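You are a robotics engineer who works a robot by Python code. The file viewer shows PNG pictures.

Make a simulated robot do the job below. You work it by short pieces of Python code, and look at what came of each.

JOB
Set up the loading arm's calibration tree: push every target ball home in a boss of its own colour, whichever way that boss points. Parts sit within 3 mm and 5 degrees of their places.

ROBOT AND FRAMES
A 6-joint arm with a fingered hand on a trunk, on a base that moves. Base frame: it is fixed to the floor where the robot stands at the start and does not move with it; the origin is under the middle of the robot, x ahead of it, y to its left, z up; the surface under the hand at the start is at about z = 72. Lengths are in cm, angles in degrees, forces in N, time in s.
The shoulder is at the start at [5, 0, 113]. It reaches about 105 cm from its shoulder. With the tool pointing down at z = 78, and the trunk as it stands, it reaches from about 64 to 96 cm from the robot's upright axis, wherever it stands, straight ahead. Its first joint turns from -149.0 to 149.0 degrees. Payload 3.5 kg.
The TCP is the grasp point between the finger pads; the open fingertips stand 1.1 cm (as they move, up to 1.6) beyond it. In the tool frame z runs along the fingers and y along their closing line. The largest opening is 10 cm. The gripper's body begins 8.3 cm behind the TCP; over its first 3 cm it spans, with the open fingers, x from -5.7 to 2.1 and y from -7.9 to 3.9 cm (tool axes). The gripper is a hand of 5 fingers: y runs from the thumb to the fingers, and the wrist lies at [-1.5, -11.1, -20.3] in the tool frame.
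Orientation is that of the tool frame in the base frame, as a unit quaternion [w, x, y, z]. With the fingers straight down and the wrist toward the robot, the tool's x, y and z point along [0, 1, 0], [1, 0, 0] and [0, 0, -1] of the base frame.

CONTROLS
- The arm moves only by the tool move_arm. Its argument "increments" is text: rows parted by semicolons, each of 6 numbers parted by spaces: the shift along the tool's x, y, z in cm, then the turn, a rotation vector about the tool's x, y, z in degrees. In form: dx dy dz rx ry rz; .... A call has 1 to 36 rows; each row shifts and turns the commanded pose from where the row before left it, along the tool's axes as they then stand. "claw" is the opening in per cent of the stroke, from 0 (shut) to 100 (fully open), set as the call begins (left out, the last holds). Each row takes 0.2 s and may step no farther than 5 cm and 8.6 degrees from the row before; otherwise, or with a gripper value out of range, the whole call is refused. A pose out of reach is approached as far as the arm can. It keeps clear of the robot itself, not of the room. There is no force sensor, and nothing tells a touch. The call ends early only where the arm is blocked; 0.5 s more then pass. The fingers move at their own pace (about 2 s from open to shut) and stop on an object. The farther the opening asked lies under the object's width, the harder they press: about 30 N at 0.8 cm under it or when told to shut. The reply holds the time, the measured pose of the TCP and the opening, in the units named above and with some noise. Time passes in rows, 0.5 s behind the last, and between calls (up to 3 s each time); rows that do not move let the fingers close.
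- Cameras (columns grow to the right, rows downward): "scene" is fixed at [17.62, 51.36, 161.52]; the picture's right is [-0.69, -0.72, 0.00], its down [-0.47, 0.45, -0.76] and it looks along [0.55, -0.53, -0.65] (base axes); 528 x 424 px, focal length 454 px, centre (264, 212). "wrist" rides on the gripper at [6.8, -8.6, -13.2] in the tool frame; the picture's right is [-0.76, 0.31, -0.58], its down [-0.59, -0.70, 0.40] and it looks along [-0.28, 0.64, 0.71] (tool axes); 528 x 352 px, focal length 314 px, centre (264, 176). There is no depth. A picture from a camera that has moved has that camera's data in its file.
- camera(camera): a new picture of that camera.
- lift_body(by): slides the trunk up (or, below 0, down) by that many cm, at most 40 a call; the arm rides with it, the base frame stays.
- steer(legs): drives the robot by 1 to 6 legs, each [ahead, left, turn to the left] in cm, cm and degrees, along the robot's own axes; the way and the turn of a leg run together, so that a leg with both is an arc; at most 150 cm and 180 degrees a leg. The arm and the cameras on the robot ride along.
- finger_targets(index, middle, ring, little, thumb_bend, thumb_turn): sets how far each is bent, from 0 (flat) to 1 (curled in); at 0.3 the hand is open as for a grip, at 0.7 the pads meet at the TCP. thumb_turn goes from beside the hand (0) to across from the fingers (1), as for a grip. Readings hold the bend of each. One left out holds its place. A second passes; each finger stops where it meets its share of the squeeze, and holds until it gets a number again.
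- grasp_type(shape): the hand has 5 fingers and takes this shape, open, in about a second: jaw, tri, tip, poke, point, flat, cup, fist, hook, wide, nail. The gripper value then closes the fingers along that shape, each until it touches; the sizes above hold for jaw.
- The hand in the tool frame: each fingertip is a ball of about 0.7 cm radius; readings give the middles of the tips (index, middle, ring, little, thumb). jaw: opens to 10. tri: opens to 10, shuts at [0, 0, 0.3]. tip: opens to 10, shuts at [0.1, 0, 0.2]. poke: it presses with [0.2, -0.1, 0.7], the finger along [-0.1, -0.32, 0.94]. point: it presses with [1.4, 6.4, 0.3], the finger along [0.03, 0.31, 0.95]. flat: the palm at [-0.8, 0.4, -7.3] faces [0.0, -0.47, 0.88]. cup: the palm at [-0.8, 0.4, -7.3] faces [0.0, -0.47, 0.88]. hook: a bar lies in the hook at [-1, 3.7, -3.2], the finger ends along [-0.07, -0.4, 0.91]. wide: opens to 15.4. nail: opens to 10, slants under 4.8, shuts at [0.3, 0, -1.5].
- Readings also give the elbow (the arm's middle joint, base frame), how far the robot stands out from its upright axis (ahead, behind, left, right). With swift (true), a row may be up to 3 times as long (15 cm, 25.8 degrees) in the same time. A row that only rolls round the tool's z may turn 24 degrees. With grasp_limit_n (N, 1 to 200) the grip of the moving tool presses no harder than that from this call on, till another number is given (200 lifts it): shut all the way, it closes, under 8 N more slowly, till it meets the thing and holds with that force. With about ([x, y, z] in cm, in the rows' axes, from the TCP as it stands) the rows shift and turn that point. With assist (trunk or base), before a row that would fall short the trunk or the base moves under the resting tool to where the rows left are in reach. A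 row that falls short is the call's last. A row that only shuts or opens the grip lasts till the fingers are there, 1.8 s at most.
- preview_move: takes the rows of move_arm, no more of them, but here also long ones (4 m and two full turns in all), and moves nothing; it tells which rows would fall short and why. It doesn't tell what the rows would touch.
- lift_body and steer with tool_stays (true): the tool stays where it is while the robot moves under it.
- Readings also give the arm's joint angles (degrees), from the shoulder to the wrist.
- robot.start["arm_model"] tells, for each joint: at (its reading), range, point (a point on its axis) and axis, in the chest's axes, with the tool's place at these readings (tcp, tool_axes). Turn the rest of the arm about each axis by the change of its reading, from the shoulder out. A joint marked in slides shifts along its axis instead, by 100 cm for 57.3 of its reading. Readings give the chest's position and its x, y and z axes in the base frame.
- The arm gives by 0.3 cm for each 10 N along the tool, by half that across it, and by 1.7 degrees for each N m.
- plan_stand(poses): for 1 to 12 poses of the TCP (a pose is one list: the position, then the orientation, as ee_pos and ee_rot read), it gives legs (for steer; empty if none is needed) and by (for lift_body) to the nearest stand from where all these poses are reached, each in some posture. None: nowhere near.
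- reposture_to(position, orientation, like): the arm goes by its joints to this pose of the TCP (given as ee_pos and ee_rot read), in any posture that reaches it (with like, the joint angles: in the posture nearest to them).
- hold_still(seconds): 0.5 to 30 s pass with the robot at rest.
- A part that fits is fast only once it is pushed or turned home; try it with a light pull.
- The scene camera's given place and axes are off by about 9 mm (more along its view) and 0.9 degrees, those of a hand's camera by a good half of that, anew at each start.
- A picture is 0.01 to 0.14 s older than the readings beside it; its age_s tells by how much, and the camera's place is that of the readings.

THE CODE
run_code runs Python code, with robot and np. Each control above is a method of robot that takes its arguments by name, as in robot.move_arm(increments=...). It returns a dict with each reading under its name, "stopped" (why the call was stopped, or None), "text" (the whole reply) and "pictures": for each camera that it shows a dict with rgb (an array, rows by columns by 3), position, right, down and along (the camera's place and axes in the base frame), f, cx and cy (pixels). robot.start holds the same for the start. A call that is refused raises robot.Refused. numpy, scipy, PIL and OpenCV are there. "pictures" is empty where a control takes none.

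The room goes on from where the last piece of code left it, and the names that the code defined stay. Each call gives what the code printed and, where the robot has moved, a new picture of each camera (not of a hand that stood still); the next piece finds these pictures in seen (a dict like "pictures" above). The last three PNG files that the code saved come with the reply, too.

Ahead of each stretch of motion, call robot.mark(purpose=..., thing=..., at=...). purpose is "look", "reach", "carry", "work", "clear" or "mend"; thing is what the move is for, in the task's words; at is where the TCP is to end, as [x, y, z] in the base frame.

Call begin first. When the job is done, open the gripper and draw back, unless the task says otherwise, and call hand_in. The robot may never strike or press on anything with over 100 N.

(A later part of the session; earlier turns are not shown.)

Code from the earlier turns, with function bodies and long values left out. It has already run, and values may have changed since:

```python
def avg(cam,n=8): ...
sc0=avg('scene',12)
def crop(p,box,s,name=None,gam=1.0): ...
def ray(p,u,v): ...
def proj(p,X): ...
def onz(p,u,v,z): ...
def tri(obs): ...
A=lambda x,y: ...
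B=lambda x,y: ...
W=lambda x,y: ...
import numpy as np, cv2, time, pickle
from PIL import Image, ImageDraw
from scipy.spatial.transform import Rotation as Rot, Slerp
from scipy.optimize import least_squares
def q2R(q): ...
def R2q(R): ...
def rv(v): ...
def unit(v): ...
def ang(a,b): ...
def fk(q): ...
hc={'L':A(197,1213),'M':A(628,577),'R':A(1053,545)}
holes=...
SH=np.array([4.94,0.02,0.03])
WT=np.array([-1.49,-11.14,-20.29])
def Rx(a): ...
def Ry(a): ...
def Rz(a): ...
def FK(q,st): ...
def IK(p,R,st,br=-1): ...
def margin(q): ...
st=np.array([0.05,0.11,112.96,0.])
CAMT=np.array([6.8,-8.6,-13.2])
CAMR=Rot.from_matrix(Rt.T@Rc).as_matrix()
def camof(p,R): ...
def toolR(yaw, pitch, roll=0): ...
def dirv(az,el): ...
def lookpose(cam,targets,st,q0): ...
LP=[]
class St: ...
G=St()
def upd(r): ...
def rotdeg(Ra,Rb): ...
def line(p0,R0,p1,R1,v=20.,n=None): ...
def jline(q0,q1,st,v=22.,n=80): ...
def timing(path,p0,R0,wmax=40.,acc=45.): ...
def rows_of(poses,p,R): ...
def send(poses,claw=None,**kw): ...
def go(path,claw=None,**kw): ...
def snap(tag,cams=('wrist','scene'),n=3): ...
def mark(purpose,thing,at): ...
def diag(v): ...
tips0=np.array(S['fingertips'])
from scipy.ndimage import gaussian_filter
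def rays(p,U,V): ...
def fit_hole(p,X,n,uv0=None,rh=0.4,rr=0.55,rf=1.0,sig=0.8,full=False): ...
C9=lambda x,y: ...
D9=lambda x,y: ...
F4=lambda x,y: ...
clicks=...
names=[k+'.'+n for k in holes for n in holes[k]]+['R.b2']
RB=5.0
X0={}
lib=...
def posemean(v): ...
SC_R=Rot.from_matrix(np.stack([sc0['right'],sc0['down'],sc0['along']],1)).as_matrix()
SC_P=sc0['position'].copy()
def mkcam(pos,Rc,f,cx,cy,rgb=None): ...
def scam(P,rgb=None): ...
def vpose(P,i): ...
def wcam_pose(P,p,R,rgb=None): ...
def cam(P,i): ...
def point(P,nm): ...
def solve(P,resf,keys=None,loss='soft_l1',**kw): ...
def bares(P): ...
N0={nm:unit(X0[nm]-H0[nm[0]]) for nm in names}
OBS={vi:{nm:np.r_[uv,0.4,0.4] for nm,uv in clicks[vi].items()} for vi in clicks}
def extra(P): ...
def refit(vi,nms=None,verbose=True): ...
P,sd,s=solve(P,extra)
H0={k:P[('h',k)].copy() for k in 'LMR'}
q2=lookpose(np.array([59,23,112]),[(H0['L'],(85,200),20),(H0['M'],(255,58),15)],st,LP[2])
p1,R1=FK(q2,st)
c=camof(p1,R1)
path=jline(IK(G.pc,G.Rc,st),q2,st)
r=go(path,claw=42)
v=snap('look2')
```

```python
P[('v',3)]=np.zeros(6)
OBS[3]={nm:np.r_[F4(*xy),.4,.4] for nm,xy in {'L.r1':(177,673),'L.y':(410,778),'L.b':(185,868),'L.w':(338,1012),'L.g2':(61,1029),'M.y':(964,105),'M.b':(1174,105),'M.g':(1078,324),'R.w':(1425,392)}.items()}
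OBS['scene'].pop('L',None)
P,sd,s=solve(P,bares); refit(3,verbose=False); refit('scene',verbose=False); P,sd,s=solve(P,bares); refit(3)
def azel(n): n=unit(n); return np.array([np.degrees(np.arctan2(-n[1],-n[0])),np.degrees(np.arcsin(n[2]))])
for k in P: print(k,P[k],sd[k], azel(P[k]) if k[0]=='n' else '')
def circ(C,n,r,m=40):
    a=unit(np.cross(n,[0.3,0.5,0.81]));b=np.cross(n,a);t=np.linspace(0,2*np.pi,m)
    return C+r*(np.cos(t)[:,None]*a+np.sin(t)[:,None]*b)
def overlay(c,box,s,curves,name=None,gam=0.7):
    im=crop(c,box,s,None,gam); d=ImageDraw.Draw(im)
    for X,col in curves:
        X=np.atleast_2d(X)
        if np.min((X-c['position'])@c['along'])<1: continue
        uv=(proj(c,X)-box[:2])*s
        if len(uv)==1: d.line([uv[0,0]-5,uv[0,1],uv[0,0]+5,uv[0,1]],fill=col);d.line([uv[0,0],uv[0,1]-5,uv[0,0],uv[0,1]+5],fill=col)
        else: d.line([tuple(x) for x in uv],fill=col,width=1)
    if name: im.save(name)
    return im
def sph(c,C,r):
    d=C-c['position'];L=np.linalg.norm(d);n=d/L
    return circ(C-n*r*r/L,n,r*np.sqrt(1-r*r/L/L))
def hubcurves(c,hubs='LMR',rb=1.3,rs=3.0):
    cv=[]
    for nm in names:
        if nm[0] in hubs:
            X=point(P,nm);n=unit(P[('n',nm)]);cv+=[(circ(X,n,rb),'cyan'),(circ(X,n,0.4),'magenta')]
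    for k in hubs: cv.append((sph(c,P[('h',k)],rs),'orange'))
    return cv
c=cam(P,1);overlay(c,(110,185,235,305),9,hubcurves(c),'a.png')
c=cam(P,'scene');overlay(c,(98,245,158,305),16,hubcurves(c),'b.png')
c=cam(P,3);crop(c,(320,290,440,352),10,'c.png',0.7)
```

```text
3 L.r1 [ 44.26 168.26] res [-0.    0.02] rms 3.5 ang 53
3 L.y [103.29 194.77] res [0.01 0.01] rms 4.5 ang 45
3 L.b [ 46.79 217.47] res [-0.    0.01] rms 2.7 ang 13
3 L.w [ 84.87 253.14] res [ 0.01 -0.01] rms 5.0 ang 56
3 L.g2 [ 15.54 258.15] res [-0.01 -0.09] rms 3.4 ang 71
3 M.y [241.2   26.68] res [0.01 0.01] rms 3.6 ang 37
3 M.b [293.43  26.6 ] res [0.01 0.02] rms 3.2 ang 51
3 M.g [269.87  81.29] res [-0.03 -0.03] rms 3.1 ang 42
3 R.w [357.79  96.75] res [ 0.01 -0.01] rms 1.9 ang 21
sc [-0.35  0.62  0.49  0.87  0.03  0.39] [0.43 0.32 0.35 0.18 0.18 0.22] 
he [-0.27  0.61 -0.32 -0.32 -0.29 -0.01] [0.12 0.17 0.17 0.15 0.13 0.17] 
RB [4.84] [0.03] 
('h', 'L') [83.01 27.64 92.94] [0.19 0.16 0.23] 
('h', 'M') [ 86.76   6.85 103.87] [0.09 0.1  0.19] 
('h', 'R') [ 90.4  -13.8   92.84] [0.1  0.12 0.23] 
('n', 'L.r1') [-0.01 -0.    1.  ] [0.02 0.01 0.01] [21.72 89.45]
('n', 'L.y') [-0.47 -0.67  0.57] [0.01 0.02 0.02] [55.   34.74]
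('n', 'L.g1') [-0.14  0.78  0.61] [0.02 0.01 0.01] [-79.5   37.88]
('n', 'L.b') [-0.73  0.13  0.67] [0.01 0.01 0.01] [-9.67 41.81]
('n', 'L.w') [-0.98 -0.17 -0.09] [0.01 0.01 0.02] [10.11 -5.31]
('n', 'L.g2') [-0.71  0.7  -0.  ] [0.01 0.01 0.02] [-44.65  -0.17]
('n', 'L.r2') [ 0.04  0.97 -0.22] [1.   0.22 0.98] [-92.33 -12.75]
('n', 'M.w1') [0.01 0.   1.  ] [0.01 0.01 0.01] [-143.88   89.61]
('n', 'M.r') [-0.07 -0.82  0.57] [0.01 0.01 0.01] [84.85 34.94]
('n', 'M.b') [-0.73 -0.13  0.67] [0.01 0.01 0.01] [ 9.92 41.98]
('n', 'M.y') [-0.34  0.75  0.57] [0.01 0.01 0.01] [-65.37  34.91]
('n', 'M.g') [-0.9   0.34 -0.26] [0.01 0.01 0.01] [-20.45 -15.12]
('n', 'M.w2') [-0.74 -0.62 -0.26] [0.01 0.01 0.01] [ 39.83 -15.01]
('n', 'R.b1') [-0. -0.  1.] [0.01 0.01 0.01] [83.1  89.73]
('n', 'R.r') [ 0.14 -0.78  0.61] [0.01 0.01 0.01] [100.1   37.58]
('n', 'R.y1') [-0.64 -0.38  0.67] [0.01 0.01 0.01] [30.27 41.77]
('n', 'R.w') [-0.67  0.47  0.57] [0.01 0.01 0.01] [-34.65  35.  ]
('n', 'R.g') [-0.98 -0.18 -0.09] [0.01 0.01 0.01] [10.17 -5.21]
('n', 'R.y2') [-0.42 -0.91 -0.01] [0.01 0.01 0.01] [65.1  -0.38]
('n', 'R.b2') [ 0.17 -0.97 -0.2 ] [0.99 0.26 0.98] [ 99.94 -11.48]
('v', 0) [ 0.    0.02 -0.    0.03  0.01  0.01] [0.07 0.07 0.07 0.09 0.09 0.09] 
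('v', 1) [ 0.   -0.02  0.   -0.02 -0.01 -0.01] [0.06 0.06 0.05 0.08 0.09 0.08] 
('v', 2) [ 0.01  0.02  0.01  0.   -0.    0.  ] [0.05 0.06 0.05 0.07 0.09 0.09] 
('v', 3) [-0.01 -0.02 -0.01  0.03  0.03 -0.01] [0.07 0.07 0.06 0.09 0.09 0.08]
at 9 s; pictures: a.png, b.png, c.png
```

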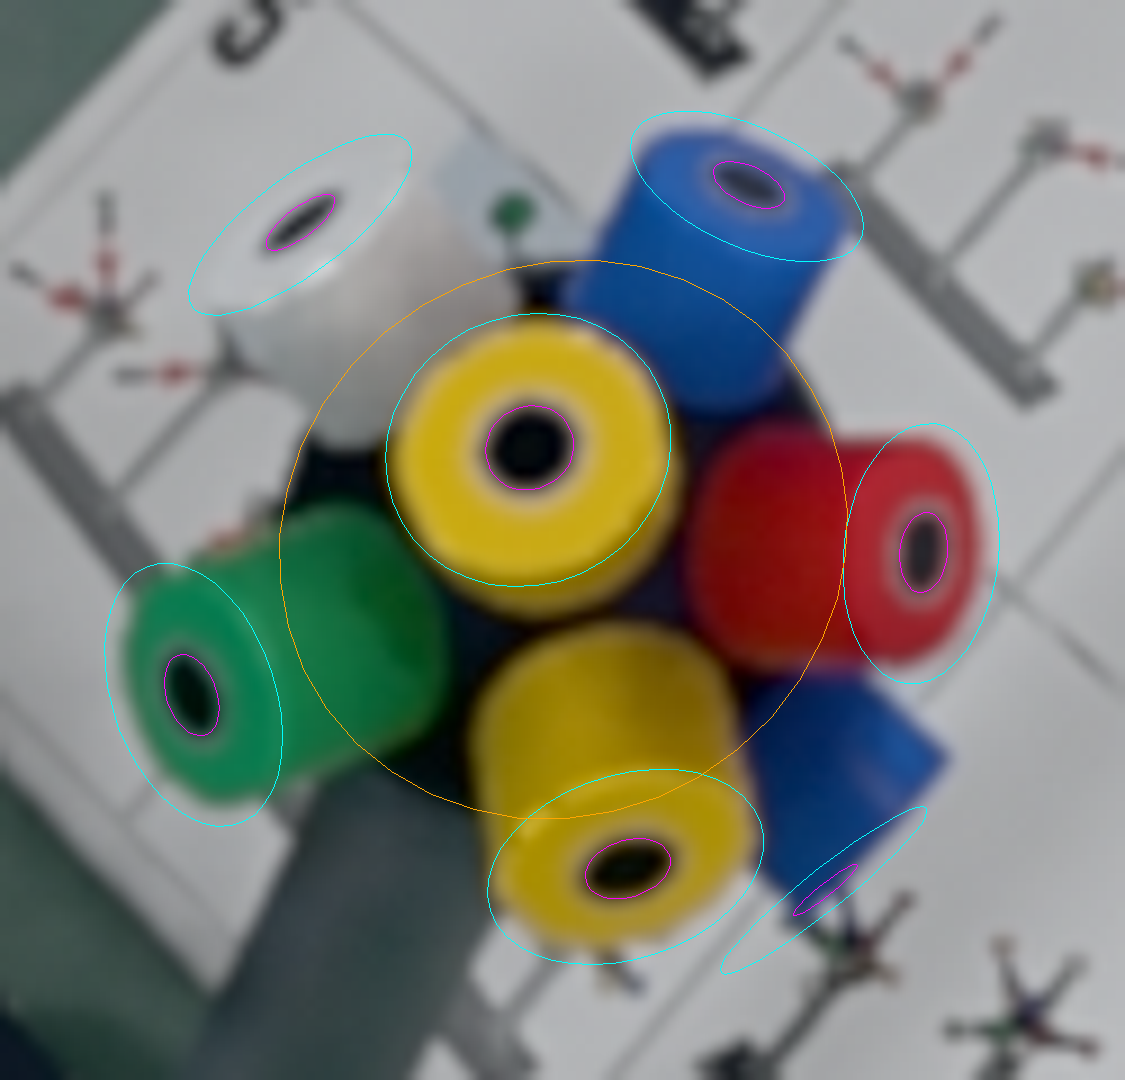

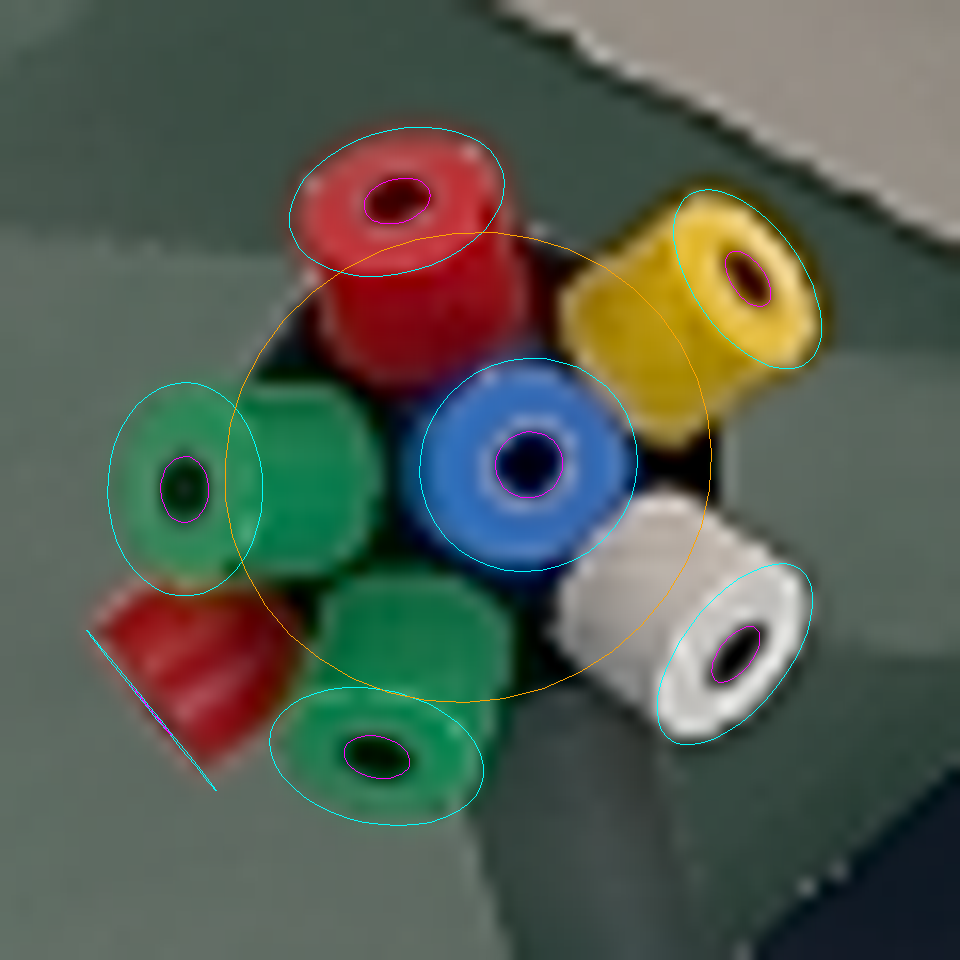

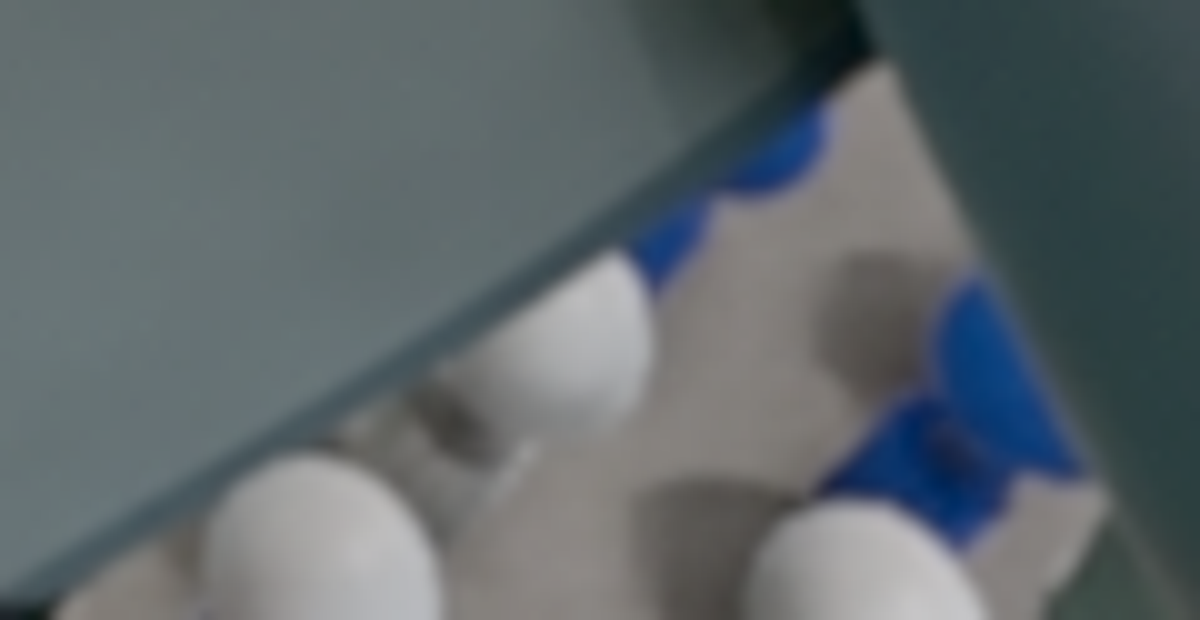

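```python
DIRS={'L.r1':(0,90),'L.y':(45,35),'L.g1':(-90,38),'L.b':(-20,42),'L.w':(0,-5),'L.g2':(-55,0),
'M.w1':(0,90),'M.r':(75,35),'M.b':(0,42),'M.y':(-75,35),'M.g':(-30,-15),'M.w2':(30,-15),
'R.b1':(0,90),'R.r':(90,38),'R.y1':(20,42),'R.w':(-45,35),'R.g':(0,-5),'R.y2':(55,0)}
def hubc(P,k):
    t=P['tree']; o={'L':[0,21,-11],'M':[0,0,0],'R':[0,-21,-11]}[k]
    return t[:3]+Rz(t[3])@(np.array(o)*[1,P['dim'][0],P['dim'][1]])
def bossn(P,nm):
    if nm in DIRS: a,e=DIRS[nm]
    else: a,e=P['side']; a=a if nm=='R.b2' else -a
    return Rz(P['tree'][3])@dirv(a,e)
def ballc(P,i,j):
    k=P['rack']; return k[:3]+Rz(k[3])@np.array([(j-0.5)*P['grid'][1],(4.5-i)*P['grid'][0],0])
def point(P,nm):
    if ('p',nm) in P: return P[('p',nm)]
    if nm[0]=='B': return ballc(P,int(nm[1]),int(nm[2]))
    if len(nm)==1: return hubc(P,nm)
    return hubc(P,nm[0])+P['RB'][0]*bossn(P,nm)
Pold=P
P={k:v for k,v in Pold.items() if k[0] not in('n','h')}
P['tree']=np.r_[Pold[('h','M')],10.1];P['dim']=np.ones(2);P['side']=np.array([100.,-10])
OBS[1]['R.b2']=np.r_[C9(875,837),.6,.6]; OBS['scene']['L.r2']=np.r_[98+151/16,245+700/16,.4,.4]
P,sd,s=solve(P,bares)
for k in P: print(k,P[k].round(3).tolist(),sd[k])
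print(s.cost,len(s.fun))
from scipy.ndimage import map_coordinates
def samp(img,uv): return np.stack([map_coordinates(img[...,k],[uv[...,1]-0.5,uv[...,0]-0.5],order=3,mode='nearest') for k in range(3)],-1)
def edge_pts(img,uv,nrm,rng=2.0,step=0.1):
    t=np.arange(-rng-0.5,rng+0.501,step)
    Pp=uv[:,None,:]+nrm[:,None,:]*t[None,:,None]
    x0,y0=np.maximum(np.floor(Pp.reshape(-1,2).min(0)).astype(int)-6,0); x1,y1=np.ceil(Pp.reshape(-1,2).max(0)).astype(int)+6
    I=samp(np.asarray(img[y0:y1,x0:x1],float),Pp-[x0,y0]); k=int(round(0.5/step))
    g=np.linalg.norm(I[:,2*k:]-I[:,:-2*k],axis=-1); tt=t[k:-k]
    j=g.argmax(1); ok=(j>0)&(j<len(tt)-1)
    return uv+nrm*tt[j][:,None],g.max(1)*ok
def fit_ball(c,X,r,rng=1.8,free_r=False,sel=None,it=2):
    X=np.array(X,float)
    for _ in range(it):
        uv=proj(c,sph(c,X,r))[:-1]; c0=proj(c,X); nr=unit(uv-c0)
        e,g=edge_pts(c['rgb'],uv,nr,rng); ok=g>8
        if sel is not None: ok&=sel(nr)
        D=unit(rays(c,e[ok,0],e[ok,1])); L=np.linalg.norm(X-c['position']); wt=np.sqrt(np.minimum(g[ok],40)/40)
        def res(x):
            d=ray(c,x[0],x[1]); return wt*(np.arccos(np.clip(D@d,-1,1))-np.arcsin((x[2] if free_r else r)/L))*c['f']
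        s=least_squares(res,np.r_[c0,r],loss='cauchy',f_scale=0.2)
        X=c['position']+ray(c,*s.x[:2])*L; r=s.x[2]
    return s.x[:2],r,np.median(np.abs(s.fun)),ok.sum()
bs={(0,1):(198,932),(0,0):(317,1012),(1,1):(297,818),(1,0):(415,893),(2,1):(390,710),(2,0):(507,782),(3,1):(479,610),(3,0):(594,679),(4,1):(563,516),(4,0):(675,580),(5,1):(640,427),(5,0):(752,487),(6,1):(716,343),(6,0):(826,401),(7,1):(786,262),(7,0):(895,317),(8,1):(853,185),(8,0):(960,237),(9,1):(917,113),(9,0):(1024,160)}
c=cam(P,'scene')
for (i,j),xy in bs.items():
    X=onz(c,*B(*xy),79.5); uv,r_,m,n=fit_ball(c,X,1.25,free_r=True)
    OBS['scene'][f'B{i}{j}']=np.r_[uv,.25,.25]; print(i,j,uv,uv-B(*xy),round(r_,2),round(m,2),n,onz(c,*uv,79.5))
```

```text
Traceback (most recent call last):
  File "code16", line 23, in <module>
    P,sd,s=solve(P,bares)
           ~~~~~^^^^^^^^^
KeyError: 'he'
at 9 s; pictures: none, as the robot has not moved
```

```python
P['he']=Pold['he'].copy()
P,sd,s=solve(P,bares)
for k in P: print(k,P[k].round(3).tolist(),sd[k])
print(s.cost,len(s.fun))
from scipy.ndimage import map_coordinates
def samp(img,uv): return np.stack([map_coordinates(img[...,k],[uv[...,1]-0.5,uv[...,0]-0.5],order=3,mode='nearest') for k in range(3)],-1)
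def edge_pts(img,uv,nrm,rng=2.0,step=0.1):
    t=np.arange(-rng-0.5,rng+0.501,step)
    Pp=uv[:,None,:]+nrm[:,None,:]*t[None,:,None]
    x0,y0=np.maximum(np.floor(Pp.reshape(-1,2).min(0)).astype(int)-6,0); x1,y1=np.ceil(Pp.reshape(-1,2).max(0)).astype(int)+6
    I=samp(np.asarray(img[y0:y1,x0:x1],float),Pp-[x0,y0]); k=int(round(0.5/step))
    g=np.linalg.norm(I[:,2*k:]-I[:,:-2*k],axis=-1); tt=t[k:-k]
    j=g.argmax(1); ok=(j>0)&(j<len(tt)-1)
    return uv+nrm*tt[j][:,None],g.max(1)*ok
def fit_ball(c,X,r,rng=1.8,free_r=False,sel=None,it=2):
    X=np.array(X,float)
    for _ in range(it):
        uv=proj(c,sph(c,X,r))[:-1]; c0=proj(c,X); nr=unit(uv-c0)
        e,g=edge_pts(c['rgb'],uv,nr,rng); ok=g>8
        if sel is not None: ok&=sel(nr)
        D=unit(rays(c,e[ok,0],e[ok,1])); L=np.linalg.norm(X-c['position']); wt=np.sqrt(np.minimum(g[ok],40)/40)
        def res(x):
            d=ray(c,x[0],x[1]); return wt*(np.arccos(np.clip(D@d,-1,1))-np.arcsin((x[2] if free_r else r)/L))*c['f']
        s=least_squares(res,np.r_[c0,r],loss='cauchy',f_scale=0.2)
        X=c['position']+ray(c,*s.x[:2])*L; r=s.x[2]
    return s.x[:2],r,np.median(np.abs(s.fun)),ok.sum()
bs={(0,1):(198,932),(0,0):(317,1012),(1,1):(297,818),(1,0):(415,893),(2,1):(390,710),(2,0):(507,782),(3,1):(479,610),(3,0):(594,679),(4,1):(563,516),(4,0):(675,580),(5,1):(640,427),(5,0):(752,487),(6,1):(716,343),(6,0):(826,401),(7,1):(786,262),(7,0):(895,317),(8,1):(853,185),(8,0):(960,237),(9,1):(917,113),(9,0):(1024,160)}
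c=cam(P,'scene')
for (i,j),xy in bs.items():
    X=onz(c,*B(*xy),79.5); uv,r_,m,n=fit_ball(c,X,1.25,free_r=True)
    OBS['scene'][f'B{i}{j}']=np.r_[uv,.25,.25]; print(i,j,uv,uv-B(*xy),round(r_,2),round(m,2),n,onz(c,*uv,79.5))
```

```text
sc [-0.347, 0.577, 0.328, 0.98, 0.003, 0.417] [0.31 0.29 0.27 0.11 0.13 0.11]
RB [4.84] [0.02]
('v', 0) [0.006, 0.025, 0.004, 0.036, -0.006, 0.01] [0.06 0.07 0.06 0.09 0.09 0.09]
('v', 1) [0.002, -0.02, 0.008, -0.009, -0.012, 0.016] [0.06 0.06 0.05 0.08 0.08 0.08]
('v', 2) [-0.003, 0.01, 0.017, -0.016, 0.005, 0.01] [0.05 0.06 0.05 0.07 0.08 0.08]
('v', 3) [-0.002, -0.02, -0.033, 0.037, 0.046, -0.025] [0.06 0.07 0.06 0.07 0.09 0.07]
tree [86.731, 6.883, 103.974, 10.077] [0.08 0.08 0.16 0.14]
dim [1.0, 1.001] [0. 0.]
side [95.107, -3.765] [2.25 1.94]
he [-0.254, 0.705, -0.403, -0.32, -0.321, -0.103] [0.11 0.15 0.16 0.1  0.11 0.08]
12.86811691720811 134
0 1 [218.29 368.56] [0.   0.41] 1.22 0.16 38 [60.39 23.41 79.5 ]
0 0 [235.43 380.05] [0.14 0.48] 1.26 0.13 39 [56.07 22.61 79.5 ]
1 1 [232.77 352.15] [0.34 0.29] 1.22 0.1 37 [61.2  18.82 79.5 ]
1 0 [249.25 363.12] [-0.04  0.55] 1.22 0.1 38 [56.91 18.12 79.5 ]
2 1 [246.21 337.16] [0.5  0.73] 1.24 0.2 37 [61.95 14.33 79.5 ]
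2 0 [262.56 347.15] [0.13 0.44] 1.2 0.11 34 [57.71 13.56 79.5 ]
3 1 [258.64 322.67] [0.21 0.53] 1.19 0.18 32 [62.81  9.82 79.5 ]
3 0 [274.78 332.32] [-0.08  0.32] 1.19 0.11 36 [58.53  9.09 79.5 ]
4 1 [270.47 309.15] [0.05 0.44] 1.26 0.09 37 [63.62  5.32 79.5 ]
4 0 [286.57 318.13] [0.15 0.28] 1.24 0.11 37 [59.33  4.53 79.5 ]
5 1 [281.58 296.3 ] [0.16 0.3 ] 1.25 0.1 38 [64.46  0.82 79.5 ]
5 0 [297.53 304.81] [0.1  0.24] 1.27 0.1 38 [60.15  0.02 79.5 ]
6 1 [292.56 284.07] [0.27 0.07] 1.23 0.1 36 [65.24 -3.77 79.5 ]
6 0 [308.02 292.15] [ 0.02 -0.13] 1.23 0.13 34 [60.97 -4.52 79.5 ]
7 1 [302.38 272.54] [0.09 0.11] 1.28 0.23 36 [66.1  -8.25 79.5 ]
7 0 [317.9  280.21] [ 0.04 -0.07] 1.19 0.14 39 [61.78 -9.04 79.5 ]
8 1 [312.05 261.73] [0.19 0.3 ] 1.26 0.1 39 [ 66.87 -12.74  79.5 ]
8 0 [327.19 269.21] [0.05 0.35] 1.23 0.15 38 [ 62.53 -13.46  79.5 ]
9 1 [321.19 251.31] [0.19 0.17] 1.23 0.11 38 [ 67.68 -17.27  79.5 ]
9 0 [336.19 258.35] [-0.1  0.5] 1.26 0.14 37 [ 63.35 -18.02  79.5 ]
at 9 s; pictures: none, as the robot has not moved
```

```python
P['rack']=np.array([61.9,2.7,79.5,10.2]);P['grid']=np.array([4.6,4.4])
c=cam(P,3)
for z in (78,79.5,81):
    print(z,{f'{i}{j}':proj(c,onz(cam(P,'scene'),*OBS['scene'][f'B{i}{j}'][:2],z)).round().tolist() for i in(4,5,6,7) for j in (0,1)})
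    print({f'{i}{j}':proj(cam(P,0),onz(cam(P,'scene'),*OBS['scene'][f'B{i}{j}'][:2],z)).round().tolist() for i in(9,) for j in (0,1)})
crop(cam(P,0),(0,220,60,300),12,'a.png',0.7)
```

```text
78 {'40': [382.0, 378.0], '41': [349.0, 345.0], '50': [402.0, 349.0], '51': [370.0, 319.0], '60': [420.0, 323.0], '61': [390.0, 297.0], '70': [435.0, 301.0], '71': [406.0, 278.0]}
{'90': [-14.0, 272.0], '91': [7.0, 243.0]}
79.5 {'40': [388.0, 385.0], '41': [353.0, 350.0], '50': [408.0, 354.0], '51': [375.0, 324.0], '60': [426.0, 328.0], '61': [395.0, 301.0], '70': [441.0, 305.0], '71': [411.0, 281.0]}
{'90': [-29.0, 271.0], '91': [-7.0, 242.0]}
81 {'40': [394.0, 393.0], '41': [358.0, 357.0], '50': [415.0, 361.0], '51': [380.0, 329.0], '60': [433.0, 333.0], '61': [400.0, 305.0], '70': [448.0, 309.0], '71': [416.0, 283.0]}
{'90': [-45.0, 269.0], '91': [-22.0, 240.0]}
at 9 s; pictures: a.png
```

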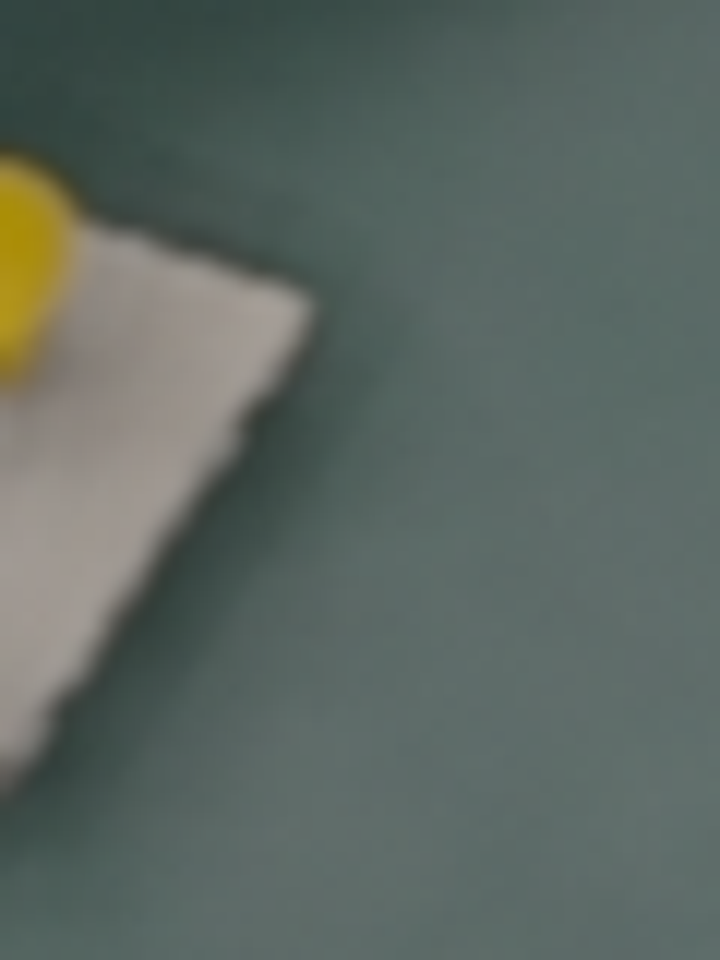

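```python
P['rack'][:3]=[62.2,2.4,79.0]
def res2(P): return np.r_[bares(P),(P['dim']-1)/0.002]
cs=cam(P,'scene')
c=cam(P,3)
for nm,sel in [('B41',lambda n:n[:,1]<-0.05),('B50',lambda n:n[:,1]<-0.35),('B51',lambda n:(n@unit([1,0.4]))>0.3)]:
    X=onz(cs,*OBS['scene'][nm][:2],79.1); uv,r_,m,n=fit_ball(c,X,1.25,sel=sel,it=3); print(nm,uv,m,n); OBS[3][nm]=np.r_[uv,.4,.4]
c=cam(P,0); X=onz(cs,*OBS['scene']['B91'][:2],78.85); uv,r_,m,n=fit_ball(c,X,1.25,sel=lambda n:(n[:,0]>0.25)&(n[:,1]<0.6),it=3); print(uv,m,n); OBS[0]['B91']=np.r_[uv,.4,.4]
P,sd,s=solve(P,res2)
for k in P: print(k,P[k].round(3).tolist(),sd[k])
for vi in (0,3,'scene'):
    print(vi,{nm:(OBS[vi][nm][:2]-proj(cam(P,vi),point(P,nm))).round(2).tolist() for nm in OBS[vi] if nm[0]=='B'})
cs=cam(P,'scene');c0=cam(P,0);c3=cam(P,3);c1=cam(P,1);c2=cam(P,2)
print('rack corner',tri([(cs,*B(1098,235)),(c0,318/12,220+298/12)]))
print('screw',tri([(cs,*A(1207,910)),(c0,*W(418,860))]))
print('plate corner',tri([(cs,*A(1264,915)),(c0,*W(435,915))]))
print('card TR',tri([(cs,*A(835,55)),(c0,*W(1197,240)),(c3,*F4(1248,47))]))
print('card TL',tri([(cs,*A(105,497)),(c3,*F4(543,122))]))
print('card BL',tri([(cs,*A(517,1178)),(c3,*F4(785,845)),(c2,*F4(30,945))]))
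print('card BR',onz(c0,*W(875,772),72))
print('flange M',tri([(cs,*A(727,1222)),(c3,*F4(948,938))]))
for u,v in [(255,423),(432,178),(268,123),(0,300)]: print('table',onz(cs,u,v,72))
for x,y in [(315,1240),(92,1075),(1098,235)]: print('rack',onz(cs,*B(x,y),73.8))
cv=[]
for i in range(10):
    for j in range(2):
        X=ballc(P,i,j);cv.append((sph(cs,X,1.25),'cyan'))
        for dz in(2.2,5.2): cv.append((circ(X-[0,0,dz],np.array([0,0,1.]),0.8),'yellow'))
overlay(cs,(200,310,290,420),12,cv,'a.png')
```

```text
B41 [352.07 348.24] 0.07742047482708495 19
B50 [406.75 352.69] 0.06624730720393618 15
B51 [374.08 322.41] 0.1280048510098453 13
[ -4.67 241.2 ] 0.18290190489935412 12
sc [-0.332, 0.597, 0.122, 1.07, 0.005, 0.469] [0.23 0.22 0.2  0.09 0.13 0.09]
RB [4.836] [0.01]
('v', 0) [0.002, 0.027, 0.021, 0.022, -0.005, 0.048] [0.06 0.06 0.06 0.09 0.09 0.08]
('v', 1) [-0.0, -0.012, 0.004, -0.006, -0.005, 0.016] [0.06 0.06 0.05 0.08 0.08 0.08]
('v', 2) [-0.001, 0.006, 0.01, -0.014, 0.008, 0.006] [0.05 0.05 0.05 0.07 0.08 0.08]
('v', 3) [0.002, -0.027, -0.038, 0.051, 0.044, -0.051] [0.06 0.07 0.05 0.07 0.08 0.07]
tree [86.726, 6.877, 103.975, 10.06] [0.08 0.08 0.15 0.13]
dim [1.0, 1.0] [0. 0.]
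side [94.995, -3.625] [2.2 1.9]
he [-0.237, 0.714, -0.398, -0.329, -0.303, -0.114] [0.11 0.1  0.15 0.1  0.1  0.08]
rack [62.096, 2.511, 79.233, 10.175] [0.09 0.11 0.17 0.14]
grid [4.6, 4.381] [0.01 0.02]
0 {'B91': [-0.17, -0.38]}
3 {'B41': [-0.12, -0.37], 'B50': [0.1, -0.23], 'B51': [0.11, -0.07]}
scene {'B01': [-0.11, 0.1], 'B00': [0.01, 0.08], 'B11': [0.16, -0.11], 'B10': [-0.16, 0.06], 'B21': [0.24, 0.14], 'B20': [0.02, -0.03], 'B31': [0.07, 0.02], 'B30': [-0.12, 0.1], 'B41': [0.02, 0.05], 'B40': [0.02, -0.0], 'B51': [-0.12, 0.01], 'B50': [-0.04, -0.0], 'B61': [0.21, -0.07], 'B60': [0.04, -0.07], 'B71': [-0.06, -0.09], 'B70': [0.05, -0.08], 'B81': [0.02, 0.03], 'B80': [-0.02, 0.24], 'B91': [0.04, 0.0], 'B90': [0.09, 0.14]}
rack corner (array([ 66.61, -21.56,  73.61]), [array([-13.76,  -7.35]), array([-11.46,  25.14])])
screw (array([ 86.89, -18.68,  73.93]), [array([0.01, 0.  ]), array([ 0.  , -0.01])])
plate corner (array([ 85.46, -20.53,  73.46]), [array([-0.22, -0.15]), array([-0.14,  0.38])])
card TR (array([118.93, -27.58,  98.43]), [array([ 0.14, -0.21]), array([-0.26,  0.4 ]), array([-0.35, -0.21])])
card TL (array([110.75,  13.15,  98.35]), [array([-0.03,  0.03]), array([ 0.05, -0.03])])
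card BL (array([95.88, 10.02, 72.23]), [array([0.31, 0.2 ]), array([-0.34, -0.25]), array([ 0.23, -0.13])])
card BR [104.8  -30.91  72.  ]
flange M (array([86.01,  7.31, 75.32]), [array([-0.08,  0.03]), array([ 0.13, -0.01])])
table [49.98 23.32 72.  ]
table [ 68.9  -78.16  72.  ]
table [136.56 -66.01  72.  ]
table [118.16  47.87  72.  ]
rack [53.69 25.24 73.8 ]
rack [62.1  26.63 73.8 ]
rack [ 62.22 -21.87  73.8 ]
at 9 s; pictures: a.png
```

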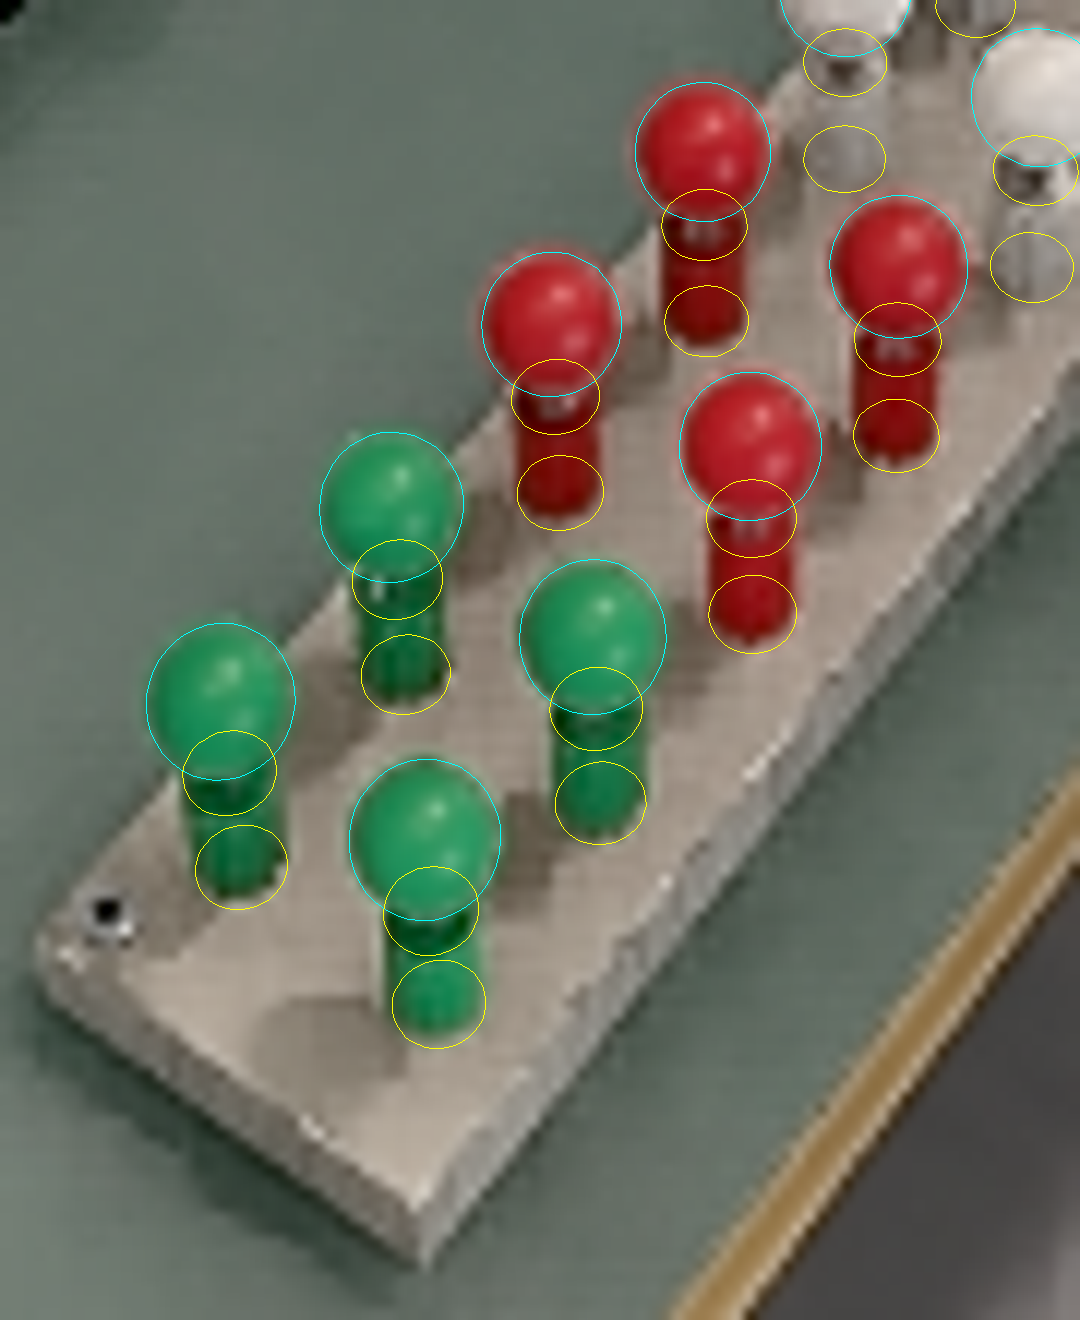

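```python
HA=np.array([0,0.602,0.798]); HN=np.array([0,-0.798,0.602])   # hand axis, palm normal
def seg(a,b,r0,r1,n): return [np.r_[np.array(a)+(np.array(b)-np.array(a))*t,r0+(r1-r0)*t] for t in np.linspace(0,1,n)]
def handsph(gap):
    y=gap/2+0.75; s=[]
    for x,zt,xk in [(0.58,0.3,1.2),(-1.08,0.35,-0.9),(-2.68,0.05,-2.9),(-4.25,-1.2,-4.7)]:
        tip=[x,y,zt]; pip=[(x+xk)/2,1.9+0.55*y,zt-3.6 if x>-4 else zt-2.9]; mcp=[xk,2.3,-7.9 if x>-4 else -8.2]
        s+=seg(tip,pip,0.72,1.0,5)+seg(pip,mcp,1.0,1.2,4)[1:]
    tip=[0,-y,0.3]; ip=[0,-2.0-0.62*y,-2.2]; mp=[-0.1,-3.3-0.42*y,-5.2]; cm=[-0.3,-3.6,-10.0]
    s+=seg(tip,ip,0.72,1.0,4)+seg(ip,mp,1.0,1.4,4)[1:]+seg(mp,cm,1.7,2.0,4)[1:]
    nf=len(s)
    for x in(0.5,-1.7,-3.9): s+=seg([x,1.5,-9.0],[x*0.7-0.5,-4.0,-14.0+2.0],2.0,2.3,5)
    s+=seg(WT+HA*8.5,WT+HA*3,4.2,5,3)
    s+=[np.r_[CAMT-CAMR[:,2]*0.8,2.6]]+seg(CAMT-CAMR[:,2]*1.5,WT+HA*7,1.6,1.6,5)[1:-1]
    return np.array(s)
def armsph(q,st):
    Ra=Rz(st[3])@Rz(-q[0])@Ry(90-q[1]); L=48+q[2]*100/57.296; S0=np.array(st[:3])+Rz(st[3])@SH; f=Ra[:,0]; Wc=S0+f*L
    a6=Ra@Rx(q[3])@[0,1,0]
    return np.array(seg(Wc-a6*2.8,Wc+a6*2.8,5.6,5.6,3)+seg(Wc-f*5,Wc-f*11,5.5,6,2)+seg(Wc-f*17,S0+f*30,8,8,7)+seg(S0+f*24,S0+f*5,11,11,3))
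for i,box,nm in [(1,(260,50,528,250),'a.png'),(2,(250,80,518,280),'b.png'),(3,(170,200,438,400),'c.png')]:
    v=G.views[i]; p,R=vpose(P,i); c=scam(P,v['scene']['rgb'])
    hs=handsph(v['gap']); cv=[(sph(c,p+R@s[:3],s[3]),'cyan') for s in hs]+[(sph(c,s[:3],s[3]),'yellow') for s in armsph(v['q'],v['st'])]
    overlay(c,box,5,cv,nm)
```

```text
at 9 s; pictures: a.png, b.png, c.png
```

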